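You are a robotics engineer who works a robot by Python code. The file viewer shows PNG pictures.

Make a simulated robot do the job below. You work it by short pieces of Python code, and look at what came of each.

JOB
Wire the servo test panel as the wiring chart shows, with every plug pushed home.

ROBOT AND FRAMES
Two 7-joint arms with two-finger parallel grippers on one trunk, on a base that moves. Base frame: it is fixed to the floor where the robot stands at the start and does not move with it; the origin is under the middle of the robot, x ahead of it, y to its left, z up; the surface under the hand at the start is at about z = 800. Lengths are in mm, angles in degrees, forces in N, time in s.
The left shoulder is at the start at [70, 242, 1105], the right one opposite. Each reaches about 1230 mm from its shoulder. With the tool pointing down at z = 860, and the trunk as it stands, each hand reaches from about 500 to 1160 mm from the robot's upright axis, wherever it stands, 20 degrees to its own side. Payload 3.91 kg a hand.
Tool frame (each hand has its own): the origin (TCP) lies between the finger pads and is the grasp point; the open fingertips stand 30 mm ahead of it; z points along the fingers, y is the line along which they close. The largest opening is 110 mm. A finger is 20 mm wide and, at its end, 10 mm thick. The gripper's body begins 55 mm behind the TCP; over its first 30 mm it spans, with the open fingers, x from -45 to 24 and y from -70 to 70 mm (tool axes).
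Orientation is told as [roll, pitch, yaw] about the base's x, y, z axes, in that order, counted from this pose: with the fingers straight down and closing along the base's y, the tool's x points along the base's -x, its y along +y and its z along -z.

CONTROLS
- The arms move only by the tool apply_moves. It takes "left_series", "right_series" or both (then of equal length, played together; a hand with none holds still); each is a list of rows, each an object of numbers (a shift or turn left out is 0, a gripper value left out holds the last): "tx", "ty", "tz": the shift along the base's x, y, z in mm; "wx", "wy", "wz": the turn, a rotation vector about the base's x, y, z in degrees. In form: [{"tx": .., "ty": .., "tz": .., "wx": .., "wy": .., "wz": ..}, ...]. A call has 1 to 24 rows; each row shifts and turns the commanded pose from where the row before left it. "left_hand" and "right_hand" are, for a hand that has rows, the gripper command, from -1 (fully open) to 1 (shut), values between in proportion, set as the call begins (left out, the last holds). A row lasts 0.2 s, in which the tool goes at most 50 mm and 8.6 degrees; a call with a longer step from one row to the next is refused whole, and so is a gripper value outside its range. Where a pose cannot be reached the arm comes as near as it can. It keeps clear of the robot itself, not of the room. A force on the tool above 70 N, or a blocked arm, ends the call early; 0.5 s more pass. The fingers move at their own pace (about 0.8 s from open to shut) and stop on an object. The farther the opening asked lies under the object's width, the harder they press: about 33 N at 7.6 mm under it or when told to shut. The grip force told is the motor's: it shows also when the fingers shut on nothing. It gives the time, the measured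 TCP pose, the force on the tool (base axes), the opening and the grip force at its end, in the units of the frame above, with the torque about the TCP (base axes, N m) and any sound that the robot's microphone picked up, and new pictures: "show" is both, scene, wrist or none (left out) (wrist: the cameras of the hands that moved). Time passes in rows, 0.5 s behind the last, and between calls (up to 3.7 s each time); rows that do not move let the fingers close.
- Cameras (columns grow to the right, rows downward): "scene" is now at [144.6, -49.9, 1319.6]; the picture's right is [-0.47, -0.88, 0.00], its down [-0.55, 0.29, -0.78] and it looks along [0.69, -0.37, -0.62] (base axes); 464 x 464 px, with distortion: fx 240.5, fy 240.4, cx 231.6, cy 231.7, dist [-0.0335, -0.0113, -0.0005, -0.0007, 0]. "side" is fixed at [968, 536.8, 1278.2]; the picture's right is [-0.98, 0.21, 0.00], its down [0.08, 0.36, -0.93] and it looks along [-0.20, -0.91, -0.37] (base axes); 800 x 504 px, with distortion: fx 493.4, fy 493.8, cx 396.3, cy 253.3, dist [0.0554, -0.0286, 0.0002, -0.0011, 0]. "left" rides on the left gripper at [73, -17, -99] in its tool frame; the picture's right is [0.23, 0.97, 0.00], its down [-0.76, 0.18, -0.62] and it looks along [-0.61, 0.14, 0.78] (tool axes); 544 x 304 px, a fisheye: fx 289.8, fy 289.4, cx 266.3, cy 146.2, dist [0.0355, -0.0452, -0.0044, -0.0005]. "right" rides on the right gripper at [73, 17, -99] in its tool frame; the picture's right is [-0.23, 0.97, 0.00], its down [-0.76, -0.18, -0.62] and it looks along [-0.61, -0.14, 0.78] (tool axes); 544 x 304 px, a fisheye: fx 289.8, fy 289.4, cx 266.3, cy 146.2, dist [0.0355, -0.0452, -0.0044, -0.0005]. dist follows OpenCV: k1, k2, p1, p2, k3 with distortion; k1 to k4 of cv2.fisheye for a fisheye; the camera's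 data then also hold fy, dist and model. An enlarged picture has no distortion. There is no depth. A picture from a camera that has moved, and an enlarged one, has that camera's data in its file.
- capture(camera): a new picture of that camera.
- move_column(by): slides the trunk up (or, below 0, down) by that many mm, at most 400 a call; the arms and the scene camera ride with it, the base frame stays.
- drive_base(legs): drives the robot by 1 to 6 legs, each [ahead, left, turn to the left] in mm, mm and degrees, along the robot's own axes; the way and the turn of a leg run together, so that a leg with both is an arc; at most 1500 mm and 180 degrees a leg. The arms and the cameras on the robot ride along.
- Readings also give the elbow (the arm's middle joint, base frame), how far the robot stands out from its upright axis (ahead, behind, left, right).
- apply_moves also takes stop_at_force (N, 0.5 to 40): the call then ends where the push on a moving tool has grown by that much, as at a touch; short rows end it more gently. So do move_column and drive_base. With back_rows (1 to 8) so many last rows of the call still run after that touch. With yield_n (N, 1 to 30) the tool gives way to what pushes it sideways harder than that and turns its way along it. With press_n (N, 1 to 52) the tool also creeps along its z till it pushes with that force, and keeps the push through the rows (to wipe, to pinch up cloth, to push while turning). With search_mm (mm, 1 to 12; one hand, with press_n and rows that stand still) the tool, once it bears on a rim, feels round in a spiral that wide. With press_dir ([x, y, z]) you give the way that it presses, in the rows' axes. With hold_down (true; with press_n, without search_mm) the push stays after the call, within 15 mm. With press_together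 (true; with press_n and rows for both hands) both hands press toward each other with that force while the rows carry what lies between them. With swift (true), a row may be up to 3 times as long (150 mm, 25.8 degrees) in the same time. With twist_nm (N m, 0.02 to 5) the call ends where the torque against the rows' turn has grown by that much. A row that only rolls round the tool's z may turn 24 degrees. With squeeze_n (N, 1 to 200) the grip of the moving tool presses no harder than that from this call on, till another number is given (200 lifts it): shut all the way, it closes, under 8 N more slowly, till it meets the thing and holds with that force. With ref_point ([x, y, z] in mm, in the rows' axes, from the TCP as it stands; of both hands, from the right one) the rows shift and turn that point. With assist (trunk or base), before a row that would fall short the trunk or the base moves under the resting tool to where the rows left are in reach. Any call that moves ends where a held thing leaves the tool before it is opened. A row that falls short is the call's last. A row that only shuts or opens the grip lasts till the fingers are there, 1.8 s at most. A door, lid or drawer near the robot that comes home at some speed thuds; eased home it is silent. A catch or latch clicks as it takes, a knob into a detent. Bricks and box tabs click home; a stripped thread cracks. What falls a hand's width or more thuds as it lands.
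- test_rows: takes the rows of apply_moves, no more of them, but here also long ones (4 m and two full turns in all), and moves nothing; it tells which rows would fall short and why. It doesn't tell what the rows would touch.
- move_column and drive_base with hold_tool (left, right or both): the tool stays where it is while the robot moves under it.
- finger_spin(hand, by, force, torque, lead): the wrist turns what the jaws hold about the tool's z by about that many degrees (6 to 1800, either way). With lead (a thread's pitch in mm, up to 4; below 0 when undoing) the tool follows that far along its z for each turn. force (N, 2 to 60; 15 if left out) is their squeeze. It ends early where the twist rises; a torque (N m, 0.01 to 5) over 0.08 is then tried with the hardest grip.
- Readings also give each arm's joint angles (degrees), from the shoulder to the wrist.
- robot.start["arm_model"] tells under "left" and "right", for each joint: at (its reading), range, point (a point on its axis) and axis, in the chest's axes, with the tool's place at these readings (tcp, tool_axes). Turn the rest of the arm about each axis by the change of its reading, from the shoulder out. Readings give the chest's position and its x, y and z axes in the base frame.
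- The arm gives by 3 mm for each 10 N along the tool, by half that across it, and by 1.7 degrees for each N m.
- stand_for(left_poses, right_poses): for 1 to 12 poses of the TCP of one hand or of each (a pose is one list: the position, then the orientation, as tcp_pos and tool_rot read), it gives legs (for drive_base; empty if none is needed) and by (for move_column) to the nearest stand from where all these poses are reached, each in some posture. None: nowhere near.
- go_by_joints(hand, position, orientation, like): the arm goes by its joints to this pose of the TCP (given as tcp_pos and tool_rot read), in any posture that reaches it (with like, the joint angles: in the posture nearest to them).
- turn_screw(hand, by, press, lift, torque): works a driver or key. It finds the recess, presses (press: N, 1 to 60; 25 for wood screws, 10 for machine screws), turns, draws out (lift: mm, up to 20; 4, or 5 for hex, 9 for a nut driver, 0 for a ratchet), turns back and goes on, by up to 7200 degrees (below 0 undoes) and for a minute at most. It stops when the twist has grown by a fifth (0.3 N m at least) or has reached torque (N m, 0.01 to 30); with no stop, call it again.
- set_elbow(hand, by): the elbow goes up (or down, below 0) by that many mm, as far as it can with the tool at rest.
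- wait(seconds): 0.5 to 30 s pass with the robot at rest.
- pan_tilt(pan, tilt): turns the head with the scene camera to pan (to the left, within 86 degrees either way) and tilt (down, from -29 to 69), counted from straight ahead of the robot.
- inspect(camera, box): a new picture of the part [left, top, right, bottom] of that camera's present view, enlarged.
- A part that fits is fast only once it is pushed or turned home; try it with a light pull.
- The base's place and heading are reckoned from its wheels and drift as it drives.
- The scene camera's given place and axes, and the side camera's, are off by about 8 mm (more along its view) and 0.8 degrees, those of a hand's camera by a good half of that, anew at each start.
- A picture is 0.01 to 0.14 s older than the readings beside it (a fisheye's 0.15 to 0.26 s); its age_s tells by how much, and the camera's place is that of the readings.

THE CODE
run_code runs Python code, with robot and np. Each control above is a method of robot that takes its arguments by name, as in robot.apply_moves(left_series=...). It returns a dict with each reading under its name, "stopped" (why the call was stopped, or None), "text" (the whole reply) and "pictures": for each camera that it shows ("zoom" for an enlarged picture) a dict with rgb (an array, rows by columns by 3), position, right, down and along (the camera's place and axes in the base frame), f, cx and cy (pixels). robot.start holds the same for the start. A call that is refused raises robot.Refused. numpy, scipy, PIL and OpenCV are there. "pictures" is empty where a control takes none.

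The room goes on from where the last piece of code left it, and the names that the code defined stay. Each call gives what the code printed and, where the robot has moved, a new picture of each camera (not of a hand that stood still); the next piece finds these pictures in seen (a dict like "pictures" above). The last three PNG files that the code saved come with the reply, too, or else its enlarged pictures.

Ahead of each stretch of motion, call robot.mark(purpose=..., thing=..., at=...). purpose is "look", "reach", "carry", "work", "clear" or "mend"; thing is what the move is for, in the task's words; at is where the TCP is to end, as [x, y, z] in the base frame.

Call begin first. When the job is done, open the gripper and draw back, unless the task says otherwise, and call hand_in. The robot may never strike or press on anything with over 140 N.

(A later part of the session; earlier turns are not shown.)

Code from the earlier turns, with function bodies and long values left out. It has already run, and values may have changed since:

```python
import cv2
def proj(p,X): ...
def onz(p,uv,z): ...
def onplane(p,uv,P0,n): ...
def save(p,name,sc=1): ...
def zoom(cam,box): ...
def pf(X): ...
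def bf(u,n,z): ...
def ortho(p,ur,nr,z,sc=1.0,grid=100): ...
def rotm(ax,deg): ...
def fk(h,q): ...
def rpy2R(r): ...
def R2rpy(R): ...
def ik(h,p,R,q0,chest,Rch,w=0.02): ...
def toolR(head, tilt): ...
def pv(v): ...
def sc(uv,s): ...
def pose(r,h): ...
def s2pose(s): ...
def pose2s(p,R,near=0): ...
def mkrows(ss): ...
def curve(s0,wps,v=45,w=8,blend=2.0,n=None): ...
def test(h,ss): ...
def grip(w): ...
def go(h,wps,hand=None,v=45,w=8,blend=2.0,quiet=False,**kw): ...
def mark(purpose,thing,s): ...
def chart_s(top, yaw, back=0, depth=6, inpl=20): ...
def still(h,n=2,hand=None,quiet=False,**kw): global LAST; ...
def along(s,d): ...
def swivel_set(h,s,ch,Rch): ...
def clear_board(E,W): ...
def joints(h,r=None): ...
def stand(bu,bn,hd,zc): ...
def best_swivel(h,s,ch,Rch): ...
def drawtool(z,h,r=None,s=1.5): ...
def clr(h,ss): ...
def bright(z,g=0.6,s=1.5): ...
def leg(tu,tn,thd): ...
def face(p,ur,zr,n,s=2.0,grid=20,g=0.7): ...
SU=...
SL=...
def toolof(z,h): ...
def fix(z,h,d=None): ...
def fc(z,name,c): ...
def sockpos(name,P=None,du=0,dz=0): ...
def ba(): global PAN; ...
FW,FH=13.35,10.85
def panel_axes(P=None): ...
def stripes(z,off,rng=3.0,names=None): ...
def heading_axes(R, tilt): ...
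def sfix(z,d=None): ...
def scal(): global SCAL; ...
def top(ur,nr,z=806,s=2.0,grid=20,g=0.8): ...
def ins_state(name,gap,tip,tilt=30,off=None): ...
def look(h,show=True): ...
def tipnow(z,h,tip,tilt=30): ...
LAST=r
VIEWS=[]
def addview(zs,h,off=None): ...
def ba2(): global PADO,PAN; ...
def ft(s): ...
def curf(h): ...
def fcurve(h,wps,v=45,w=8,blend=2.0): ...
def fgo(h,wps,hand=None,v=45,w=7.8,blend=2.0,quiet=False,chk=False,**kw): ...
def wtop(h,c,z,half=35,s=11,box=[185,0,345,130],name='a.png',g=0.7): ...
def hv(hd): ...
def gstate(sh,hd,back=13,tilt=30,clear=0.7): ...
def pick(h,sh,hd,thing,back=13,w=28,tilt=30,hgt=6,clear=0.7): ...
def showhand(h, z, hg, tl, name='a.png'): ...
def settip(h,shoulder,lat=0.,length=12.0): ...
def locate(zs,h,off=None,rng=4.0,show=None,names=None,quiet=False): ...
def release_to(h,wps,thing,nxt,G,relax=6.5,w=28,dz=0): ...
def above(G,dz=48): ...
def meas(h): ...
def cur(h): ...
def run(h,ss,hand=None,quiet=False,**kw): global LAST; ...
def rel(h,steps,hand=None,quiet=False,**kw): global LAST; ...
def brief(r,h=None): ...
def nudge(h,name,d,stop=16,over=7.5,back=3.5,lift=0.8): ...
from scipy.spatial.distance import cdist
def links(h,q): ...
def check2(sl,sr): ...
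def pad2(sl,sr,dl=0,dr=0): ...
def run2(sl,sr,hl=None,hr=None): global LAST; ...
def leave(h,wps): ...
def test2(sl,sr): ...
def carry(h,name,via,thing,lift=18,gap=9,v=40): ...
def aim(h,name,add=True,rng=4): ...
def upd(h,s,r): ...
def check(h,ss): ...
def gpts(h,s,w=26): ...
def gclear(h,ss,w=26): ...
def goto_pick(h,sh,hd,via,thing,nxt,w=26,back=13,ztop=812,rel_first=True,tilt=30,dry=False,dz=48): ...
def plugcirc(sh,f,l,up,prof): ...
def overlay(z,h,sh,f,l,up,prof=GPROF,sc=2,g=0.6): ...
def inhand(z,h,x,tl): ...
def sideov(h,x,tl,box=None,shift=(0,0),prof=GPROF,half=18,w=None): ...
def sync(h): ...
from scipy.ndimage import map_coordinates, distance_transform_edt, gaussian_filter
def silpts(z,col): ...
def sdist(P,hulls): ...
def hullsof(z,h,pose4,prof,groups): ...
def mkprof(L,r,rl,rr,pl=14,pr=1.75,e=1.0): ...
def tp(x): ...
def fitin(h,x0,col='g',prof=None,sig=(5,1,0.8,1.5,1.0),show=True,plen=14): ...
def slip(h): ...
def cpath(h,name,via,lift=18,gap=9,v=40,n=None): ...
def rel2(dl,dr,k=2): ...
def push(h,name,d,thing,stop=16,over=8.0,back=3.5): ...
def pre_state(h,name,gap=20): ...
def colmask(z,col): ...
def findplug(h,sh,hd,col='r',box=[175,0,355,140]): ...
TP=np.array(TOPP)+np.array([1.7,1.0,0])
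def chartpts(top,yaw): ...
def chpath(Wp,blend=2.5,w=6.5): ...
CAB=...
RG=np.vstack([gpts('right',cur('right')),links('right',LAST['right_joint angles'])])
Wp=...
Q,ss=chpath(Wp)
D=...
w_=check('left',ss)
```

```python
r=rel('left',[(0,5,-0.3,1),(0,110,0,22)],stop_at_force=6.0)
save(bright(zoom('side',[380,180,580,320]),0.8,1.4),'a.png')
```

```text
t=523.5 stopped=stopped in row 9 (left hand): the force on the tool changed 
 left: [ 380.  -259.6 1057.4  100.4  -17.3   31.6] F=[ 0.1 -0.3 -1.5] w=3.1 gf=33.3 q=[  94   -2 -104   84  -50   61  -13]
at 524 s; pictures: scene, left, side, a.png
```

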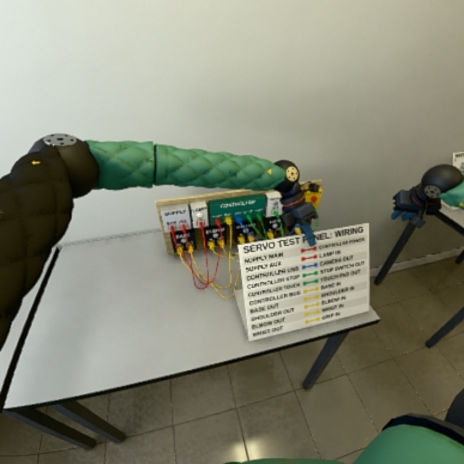

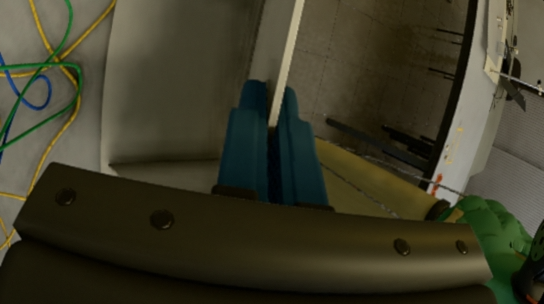

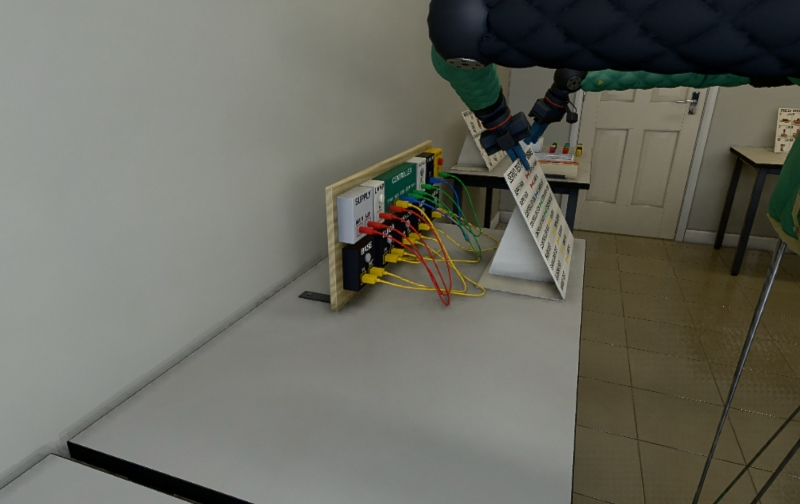

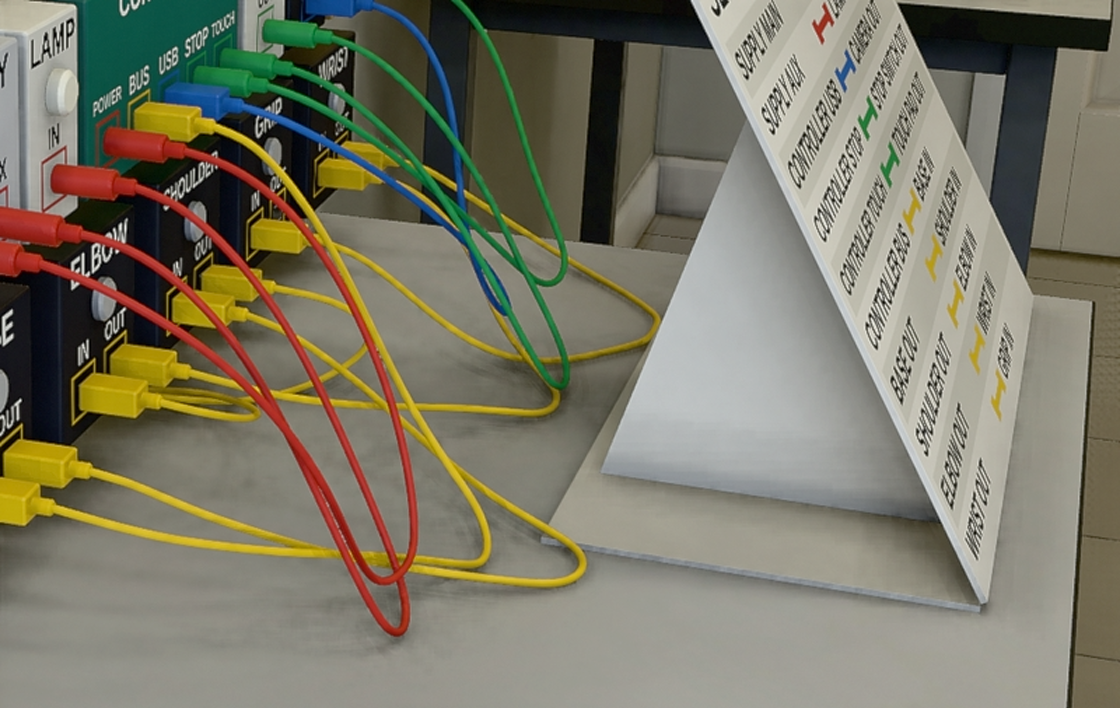

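```python
r=rel('left',[(0,3,1.2,1),(0,72,0,15)],stop_at_force=8.0)
save(bright(zoom('side',[380,180,580,320]),0.8,1.4),'a.png')
```

```text
t=527.1 stopped=
 left: [ 377.7 -183.5 1059.1  100.4  -17.3   31.7] F=[-0.9 -1.2 -2.3] w=3.1 gf=33.4 q=[  92   -3 -102   73  -49   68  -20]
at 527 s; pictures: scene, left, side, a.png
```

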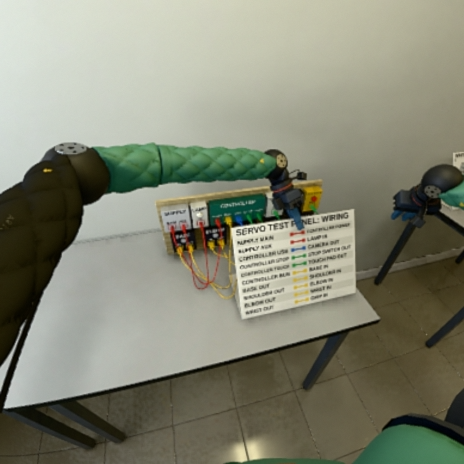

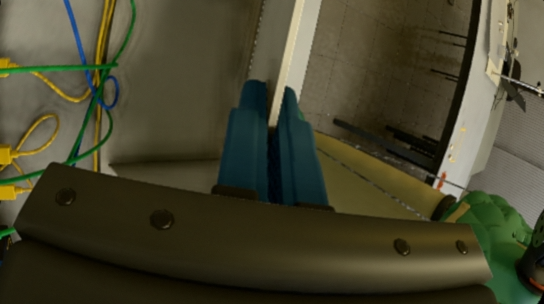

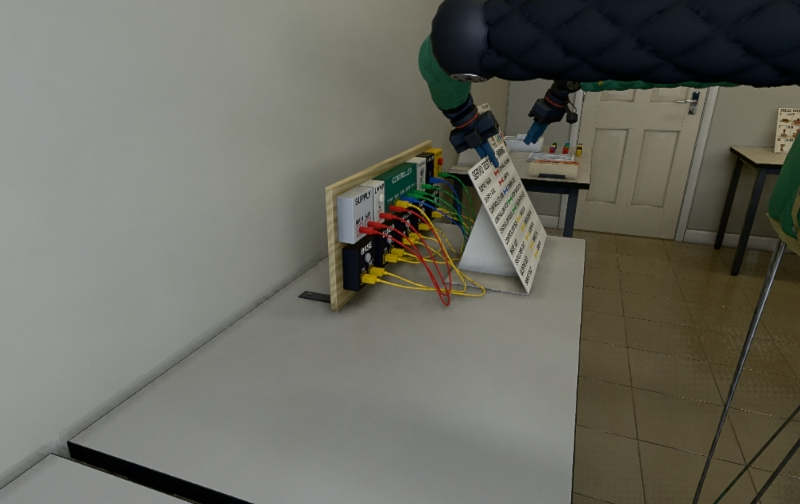

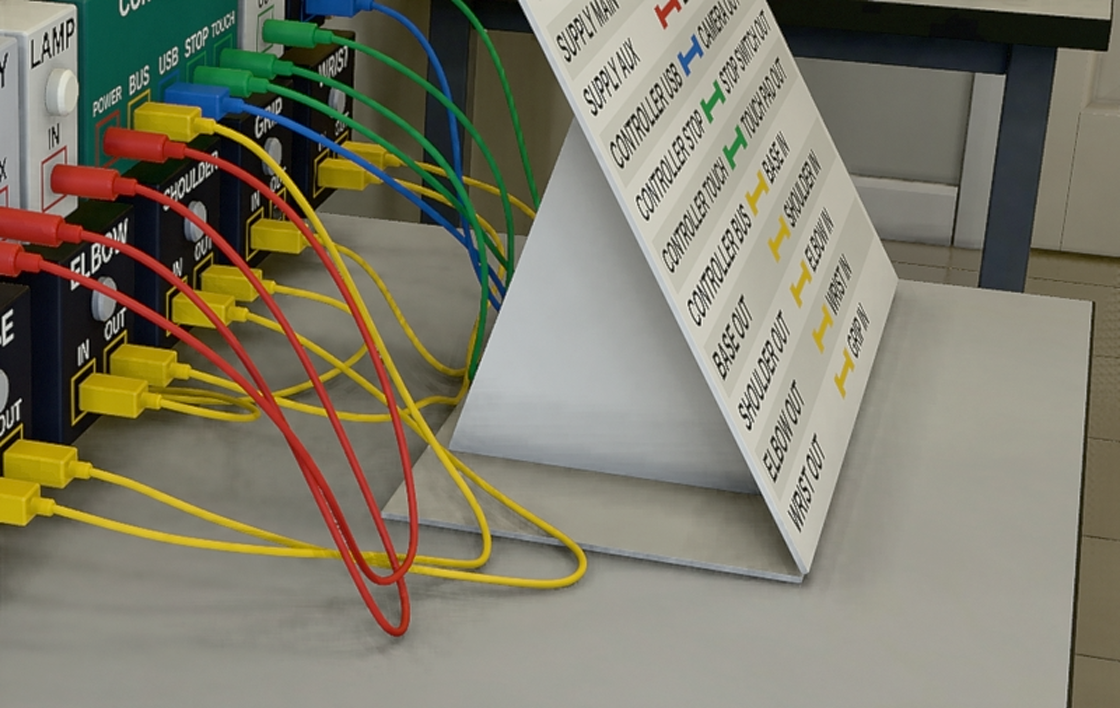

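```python
r=rel('left',[(1,40,0,9),(0,0,-2.2,2)],stop_at_force=8.0)
save(bright(zoom('side',[370,180,550,310]),0.8,1.4),'a.png'); save(bright(zoom('left',[0,0,260,230]),0.7,1.5),'b.png')
```

```text
t=529.7 stopped=
 left: [ 378.9 -142.4 1057.3  100.4  -17.3   31.6] F=[ 0.1 -1.   1.6] w=3.1 gf=33.5 q=[  91   -5 -102   66  -48   71  -24]
at 530 s; pictures: scene, left, side, a.png, b.png
```

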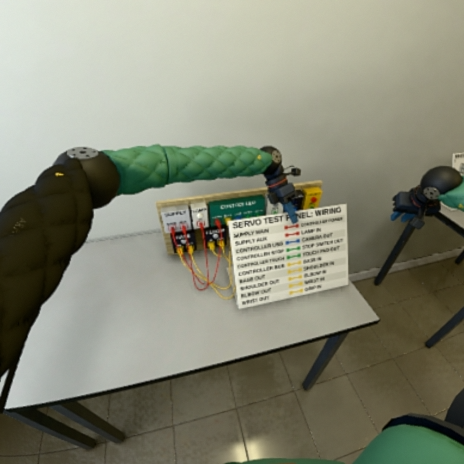

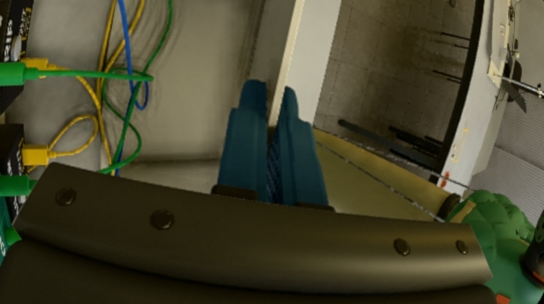

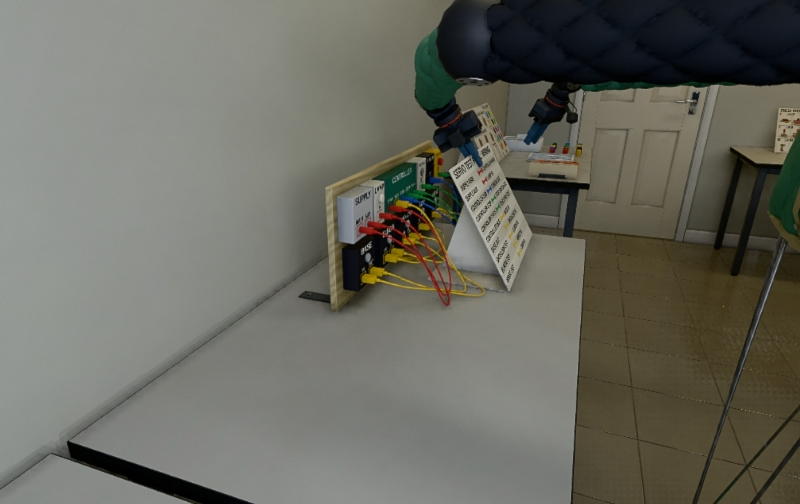

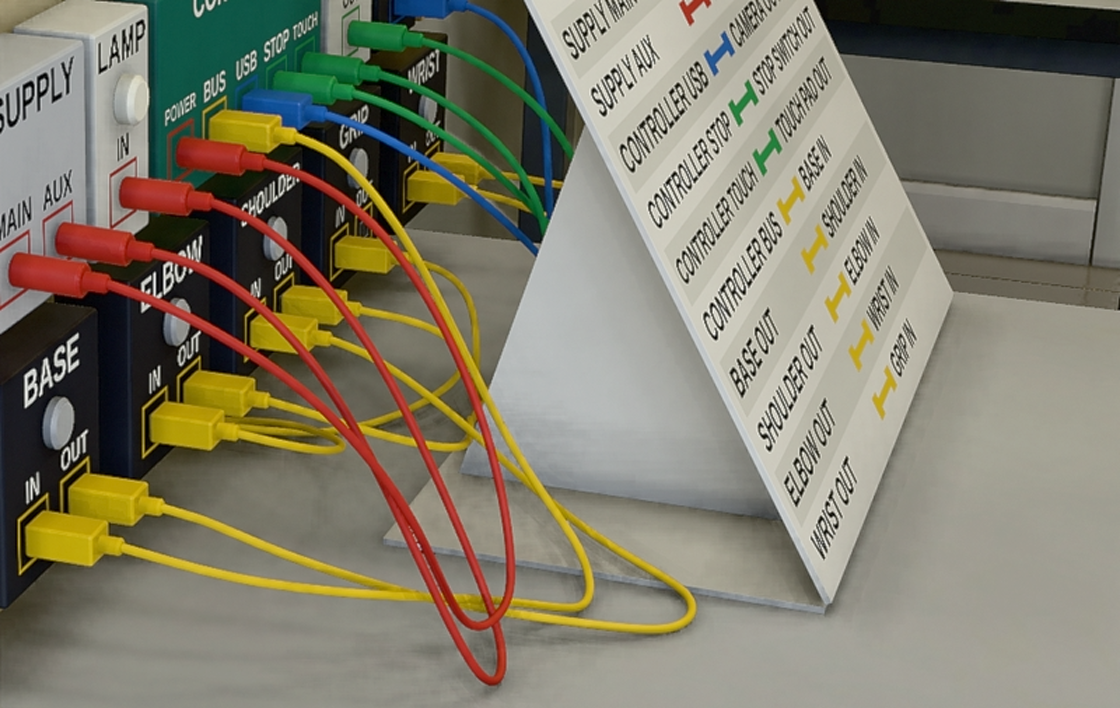

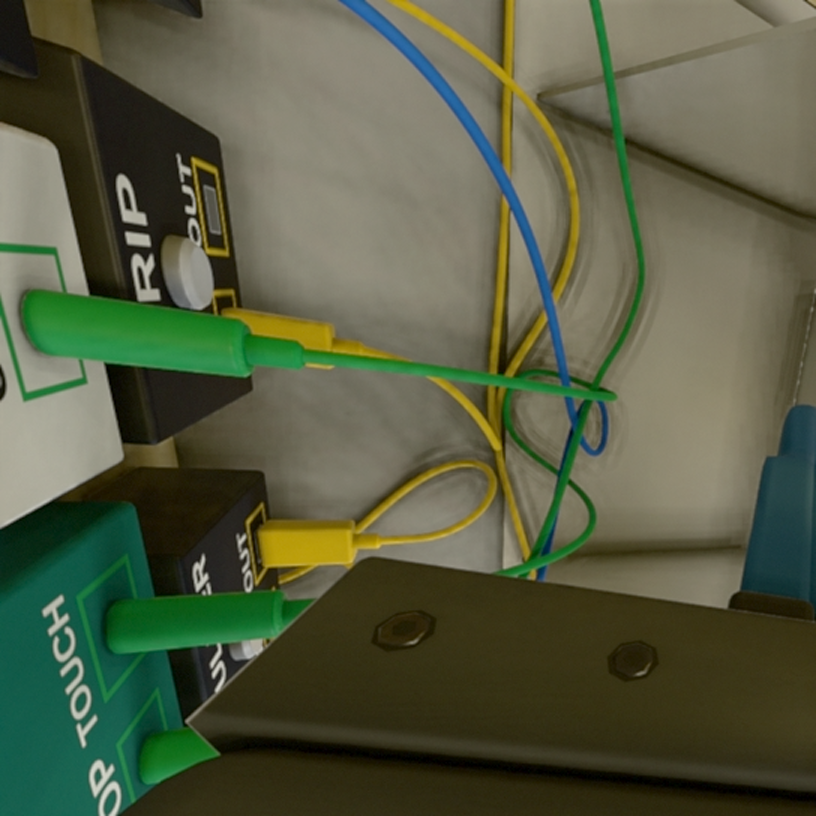

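```python
s=cur('left'); print(s)
E=np.array([130,-290,1230,75,-5,18.])
sl=curve(s,[np.r_[along(s,-30),15],np.r_[along(s,-95),28],np.r_[E,36]],v=36,w=6,blend=2.5); sl=np.vstack([sl[:1]]*2+[sl])
sr=np.array([cur('right')]*len(sl))
X=chartpts([379,-136.5,1063],0); print(len(sl),[int(cdist(gpts('left',q,110),X).min()) for q in sl]); check2(sl,sr); gclear('left',sl,110)
if test2(sl,sr):
    mark('clear','wiring chart',E); r=run2(sl,sr,hl=-1,hr=-1)
```

```text
[ 379.7 -143.5 1056.8  100.4  -17.3   31.6]
19 [27, 27, 27, 30, 37, 52, 52, 57, 60, 54, 48, 52, 61, 77, 96, 118, 138, 152, 157]
 arms apart min 340 chart min 476 ik worst 0.0 [ 111.   18. -102.  107.  -53.   82.  -24.] [ 113.   97. -118.  116. -119.   67. -127.]
 gripper clearance {}
 test: every row is in reach
t=535.3 stopped=
 left: [ 129.7 -289.8 1232.4   75.    -4.9   17.7] F=[-0.1  0.1 -0.5] w=109.9 gf=0.0 q=[ 112   19 -101  108  -54   82  -22]
 right: [ 714.1 -252.7 1076.9  -27.9   29.7    0. ] F=[-0.4 -0.1  0.2] w=109.7 gf=0.1 q=[ 115   98 -119  116 -118   68 -127]
  read - aim [-0.3  0.2  2.4  0.   0.1 -0.3] [ 1.1  0.1 -0.2  0.1 -0.3  0. ]
at 535 s; pictures: scene, right, left, side
```

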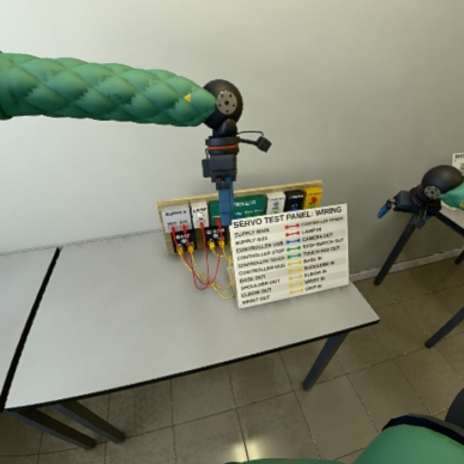

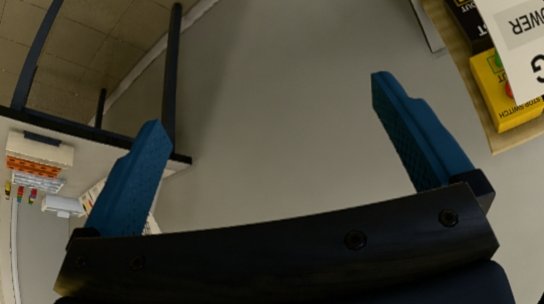

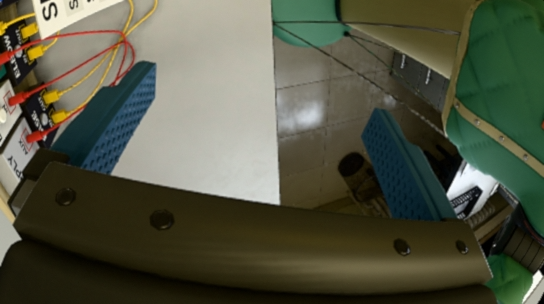

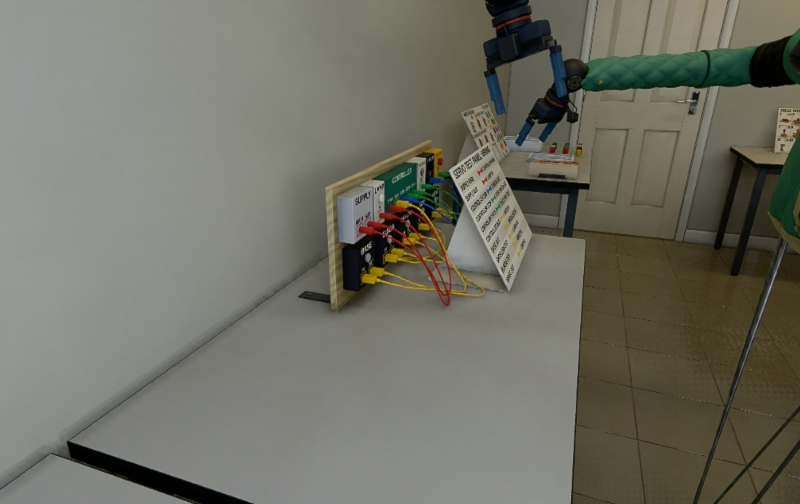

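```python
a=bright(zoom('side',[345,190,435,247]),0.75,1.5); b=bright(zoom('side',[395,160,470,207]),0.75,1.5); c=bright(zoom('side',[352,205,452,290]),0.7,1.5)
save(np.vstack([a,b]),'a.png'); save(c,'b.png')
s0=np.array(robot.start['pictures']['side']['rgb']); s1=np.array(robot.capture(camera='side')['pictures']['side']['rgb'])
cr=lambda im: cv2.resize(im[90:330,300:620],None,fx=2.2,fy=2.2,interpolation=cv2.INTER_CUBIC)
save(np.hstack([cr(s0),cr(s1)]),'c.png')
```

```text
at 535 s; pictures: a.png, b.png, c.png
```

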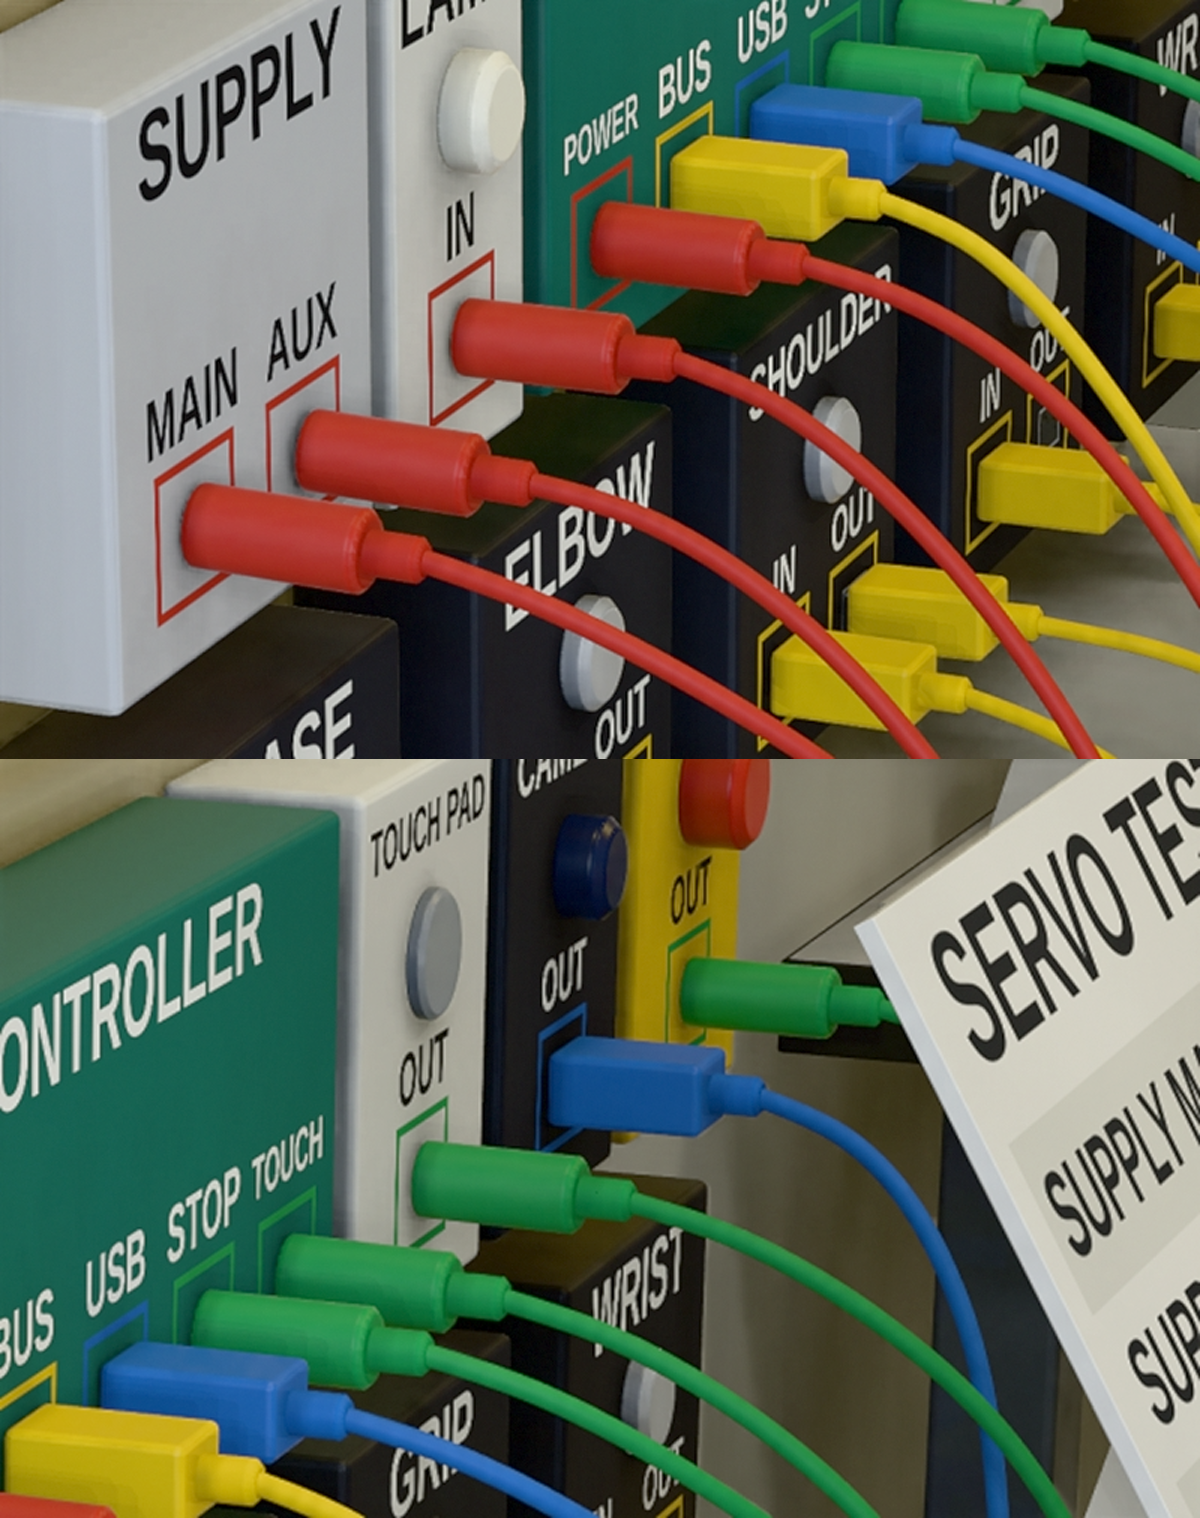

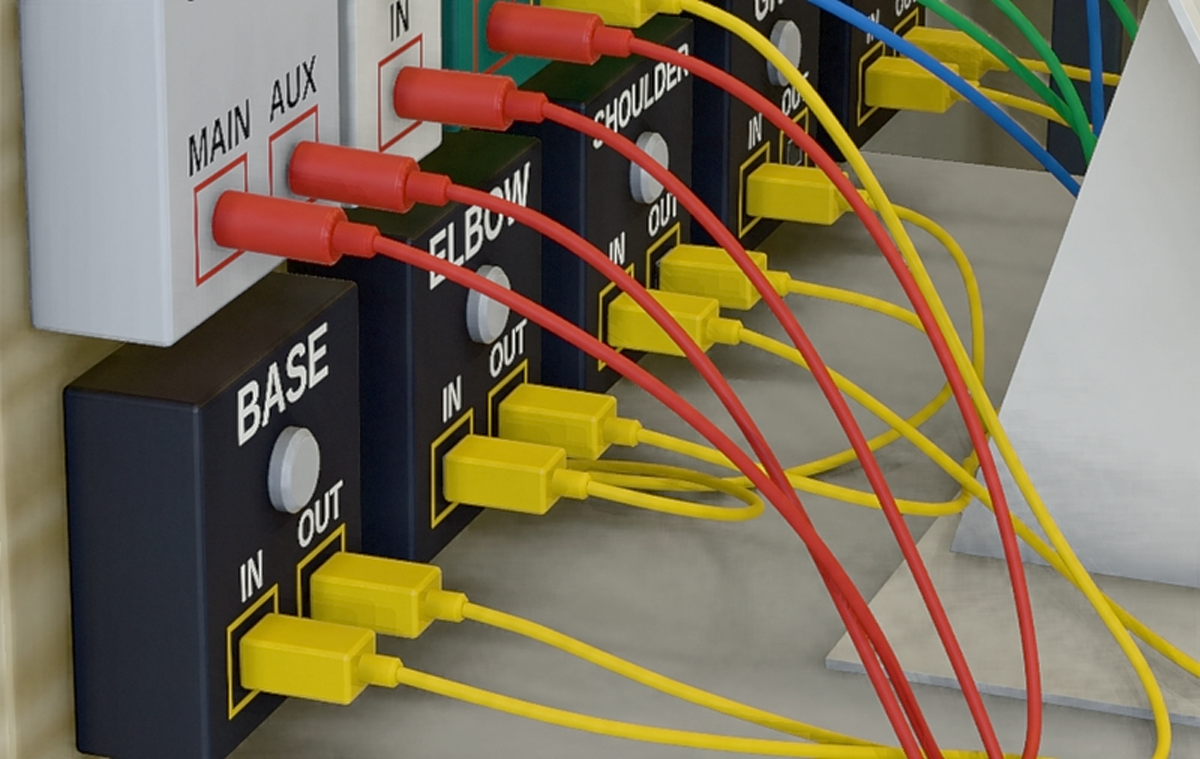

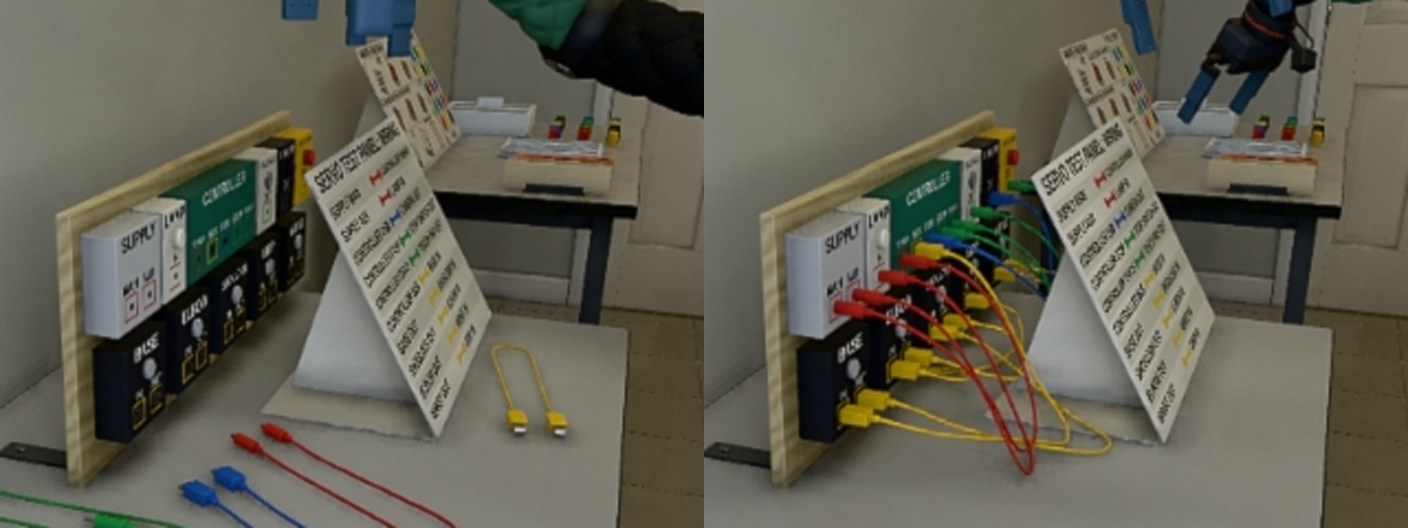

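```python
a=bright(zoom('side',[398,226,428,248]),0.6,1.6); save(a,'a.png')
b=bright(zoom('side',[424,204,450,222]),0.6,1.6); save(b,'b.png')
```

```text
at 535 s; pictures: a.png, b.png
```

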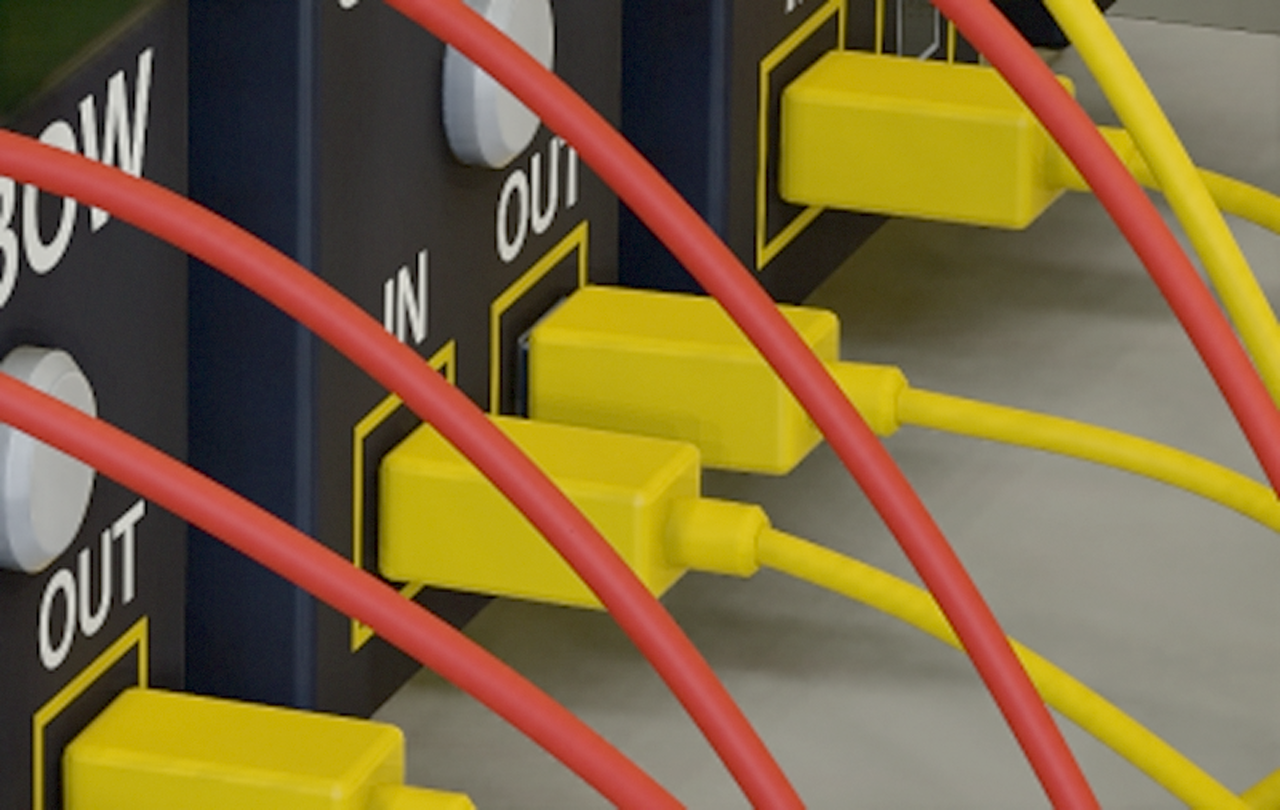

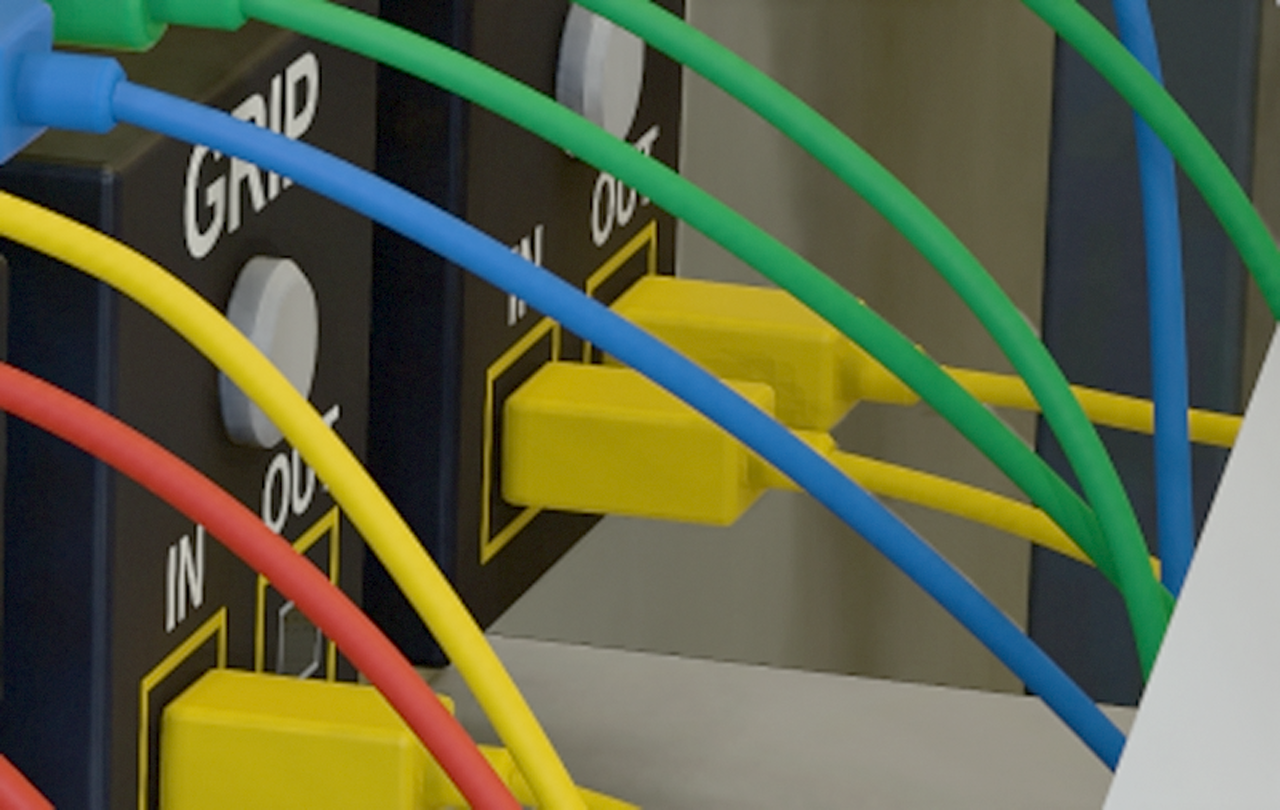

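```python
import os,glob
print(sorted(glob.glob('*.png'),key=os.path.getmtime)[-12:], len(glob.glob('*.png')))
tiles=[]; X=sockpos('SHOULDEROUT'); eu,en,ez=panel_axes()
for k,(h,V,it) in enumerate(VIEWS):
    for z in V:
        zf=fix(z,h); q=np.ravel(proj(zf,[X-en*6])); H,W=np.array(z['rgb']).shape[:2]; v=X-np.array(zf['position'])
        if v@np.array(zf['along'])>0 and 40<q[0]<W-40 and 40<q[1]<H-40:
            ang=np.degrees(np.arccos(abs(v@en)/np.linalg.norm(v)))
            im=cv2.resize(bright(z,0.6,1)[int(q[1])-40:int(q[1])+40,int(q[0])-40:int(q[0])+40],None,fx=3,fy=3,interpolation=cv2.INTER_CUBIC).copy()
            cv2.putText(im,'%d %s u%d a%d'%(k,h[0],pf(np.array(z['position']))[0],ang),(2,14),0,0.45,(255,0,255),1); tiles.append(im); break
print(len(VIEWS),len(tiles))
while len(tiles)%5: tiles.append(np.zeros_like(tiles[0]))
save(np.vstack([np.hstack(tiles[i:i+5]) for i in range(0,len(tiles),5)]),'a.png')
```

```text
['c.png', 'a.png', 'b.png'] 3
27 11
at 535 s; pictures: a.png
```

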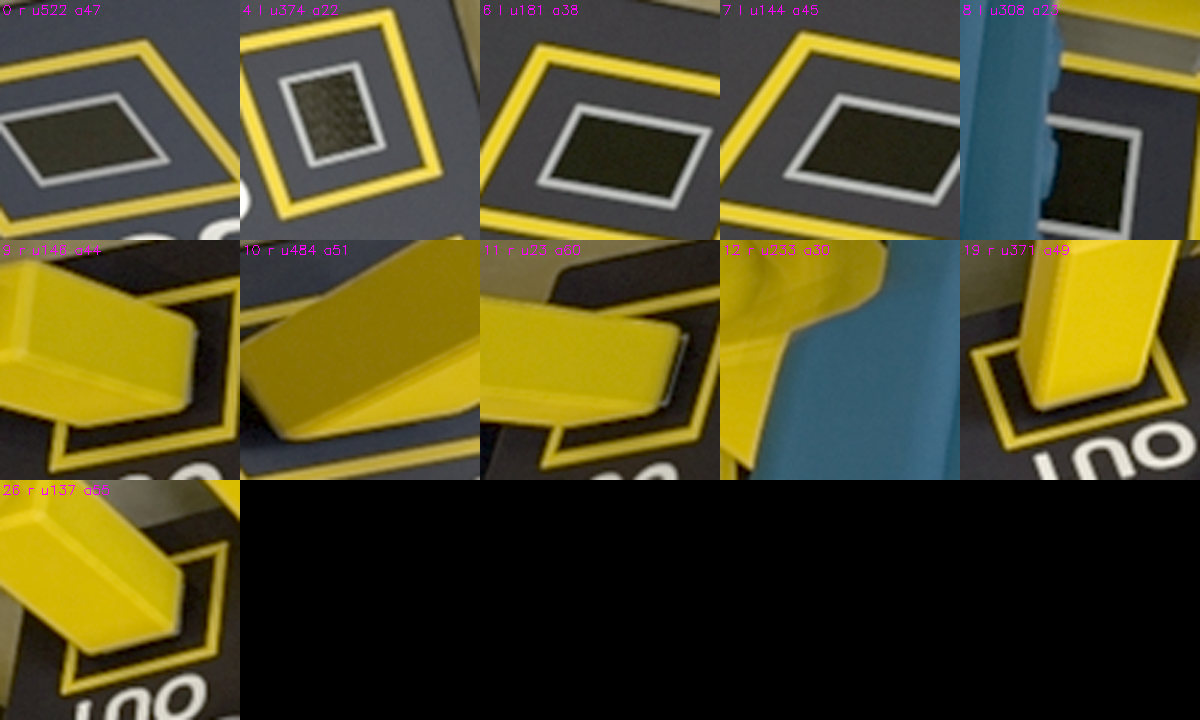

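```python
eu,en,ez=panel_axes(); NM=[n for n in list(SU)+list(SL) if n!='GRIPOUT']
c0=robot.capture(camera='side')['pictures']['side']; ZS={}
for n in NM:
    q=np.ravel(proj(c0,[sockpos(n)-en*14]))+np.array([-2.7,1.3]); ZS[n]=zoom('side',[q[0]-19,q[1]-12,q[0]+19,q[1]+12])
def framescore(z,n,sh):
    img=z['_g']; c=sockpos(n); sc=0
    for ax,ot,hs,ho,sg in((eu,ez,FW,FH,-1),(ez,eu,FH,FW,1)):
        a=np.linspace(-ho+2,ho-2,15)[:,None]; b=c+ax*sg*hs+ot*a; P=[proj(z,b+ax*t)+sh for t in(-2.6,0,2.6)]
        v=[np.stack([map_coordinates(img[...,k],[p[:,1],p[:,0]],order=1,mode='nearest') for k in range(3)],1) for p in P]
        sc+=np.clip(np.linalg.norm(v[1]-(v[0]+v[2])/2,axis=1)-np.linalg.norm(v[0]-v[2],axis=1),0,None).mean()
    return sc
from scipy.optimize import minimize
SH={}; tiles=[]
for n in NM:
    z=ZS[n]; z['_g']=gaussian_filter(np.array(z['rgb'],float),(1.2,1.2,0))**0.7; k=z['f']/493.4; g0=np.array([-2.7,1.3])*k
    best=max(((framescore(z,n,g0+np.array([dx,dy])),dx,dy) for dx in range(-40,41,4) for dy in range(-40,41,4)))
    o=minimize(lambda s:-framescore(z,n,s),g0+np.array(best[1:],float),method='Nelder-Mead',options=dict(initial_simplex=g0+np.array(best[1:],float)+np.array([[0,0],[2,0],[0,2]]),xatol=0.1,fatol=0.01)); SH[n]=o.x/k
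    print(n,(o.x/k).round(2).tolist(),round(-o.fun,1),end=' | ')
```

```text
MAIN [-0.98, 2.34] 63.2 | AUX [-0.94, 2.41] 50.0 | LAMP [-0.92, 2.54] 63.7 | POWER [-0.92, 2.68] 48.7 | BUS [-0.89, 2.67] 45.4 | USB [-0.86, 0.98] 19.6 | STOP [-1.66, -1.31] 20.5 | TOUCH [-4.97, 1.03] 29.8 | TOUCHPAD [-0.83, 2.95] 43.0 | CAMERA [-0.81, 3.05] 29.2 | STOPSW [-0.77, 3.09] 27.6 | BASEIN [-1.07, 1.92] 68.0 | BASEOUT [-1.05, 2.01] 50.3 | ELBOWIN [-1.04, 2.23] 64.7 | ELBOWOUT [-1.02, 2.3] 45.9 | SHOULDERIN [-1.0, 2.42] 23.5 | SHOULDEROUT [-0.98, 2.52] 42.6 | GRIPIN [-0.98, 2.66] 51.1 | WRISTIN [-0.95, 2.85] 36.6 | WRISTOUT [-0.94, 2.85] 24.2 |
at 535 s; pictures: 841_zoom.png, 842_zoom.png, 843_zoom.png
```

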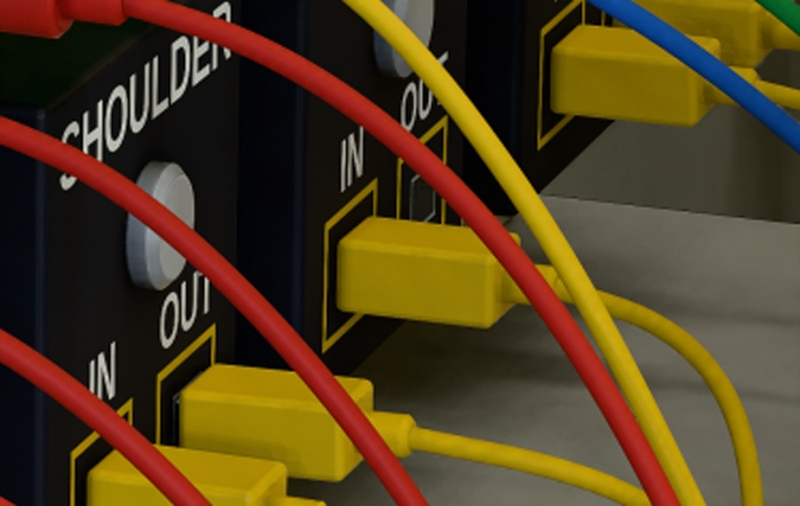

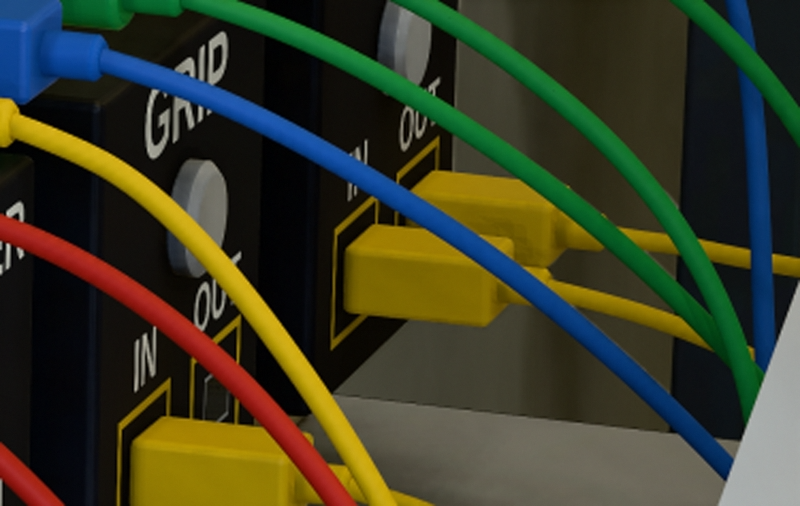

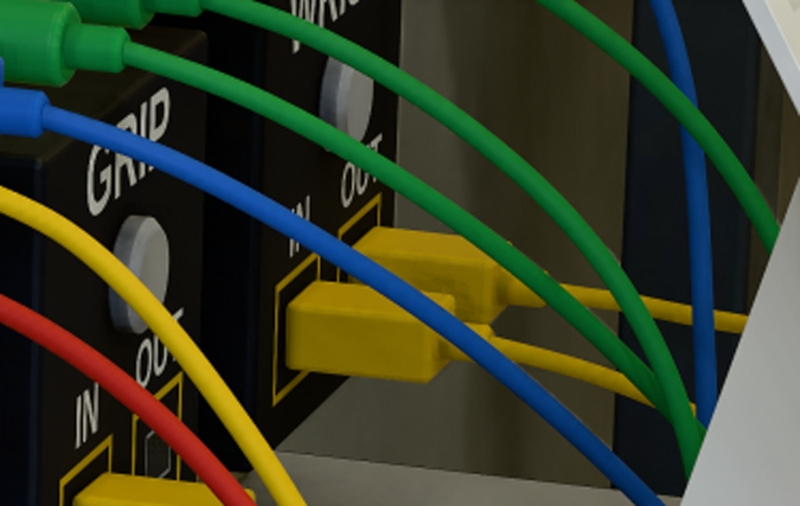

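```python
for n,t in (('USB',.2),('STOP',.42),('TOUCH',.63)): SH[n]=SH['BUS']*(1-t)+SH['TOUCHPAD']*t
COL={n:'y' for n in NM}; COL.update(MAIN='r',AUX='r',LAMP='r',POWER='r',USB='b',CAMERA='b',STOP='g',TOUCH='g',TOUCHPAD='g',STOPSW='g')
tiles=[]
for n in NM:
    z=ZS[n]; k=z['f']/493.4; c=sockpos(n)-eu*(8 if COL[n] in 'yb' else 6)
    ns=np.arange(4,-6,-0.04); zs=np.arange(8,-8,-0.08); nn,zz_=np.meshgrid(ns,zs); uv=(proj(z,(c+nn[...,None]*en+zz_[...,None]*ez).reshape(-1,3))+SH[n]*k).reshape(*nn.shape,2).astype(np.float32)
    im=cv2.remap(bright(z,0.6,1),uv[...,0],uv[...,1],cv2.INTER_CUBIC); pr=im[85:125].astype(float).mean(0); g=np.linalg.norm(np.gradient(gaussian_filter(pr,(2,0)),axis=0),axis=1); g[:72]=0; g[180:]=0; i=g.argmax()
    cv2.line(im,(100,0),(100,30),(255,0,255),1); cv2.line(im,(i,170),(i,199),(0,255,255),1); cv2.putText(im,'%s %.2f'%(n,-ns[i]),(2,14),0,0.5,(255,255,255),1); tiles.append(im); print(n,round(-ns[i],2),end=' | ')
save(np.vstack([np.hstack(tiles[i:i+5]) for i in range(0,20,5)]),'a.png')
```

```text
MAIN -0.04 | AUX 1.24 | LAMP 0.68 | POWER 0.16 | BUS 0.4 | USB 0.6 | STOP 0.2 | TOUCH 0.4 | TOUCHPAD 0.08 | CAMERA -1.12 | STOPSW 0.36 | BASEIN 0.2 | BASEOUT 0.44 | ELBOWIN 0.84 | ELBOWOUT 0.28 | SHOULDERIN 0.36 | SHOULDEROUT 1.68 | GRIPIN 0.24 | WRISTIN -1.12 | WRISTOUT -1.12 |
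at 535 s; pictures: a.png
```

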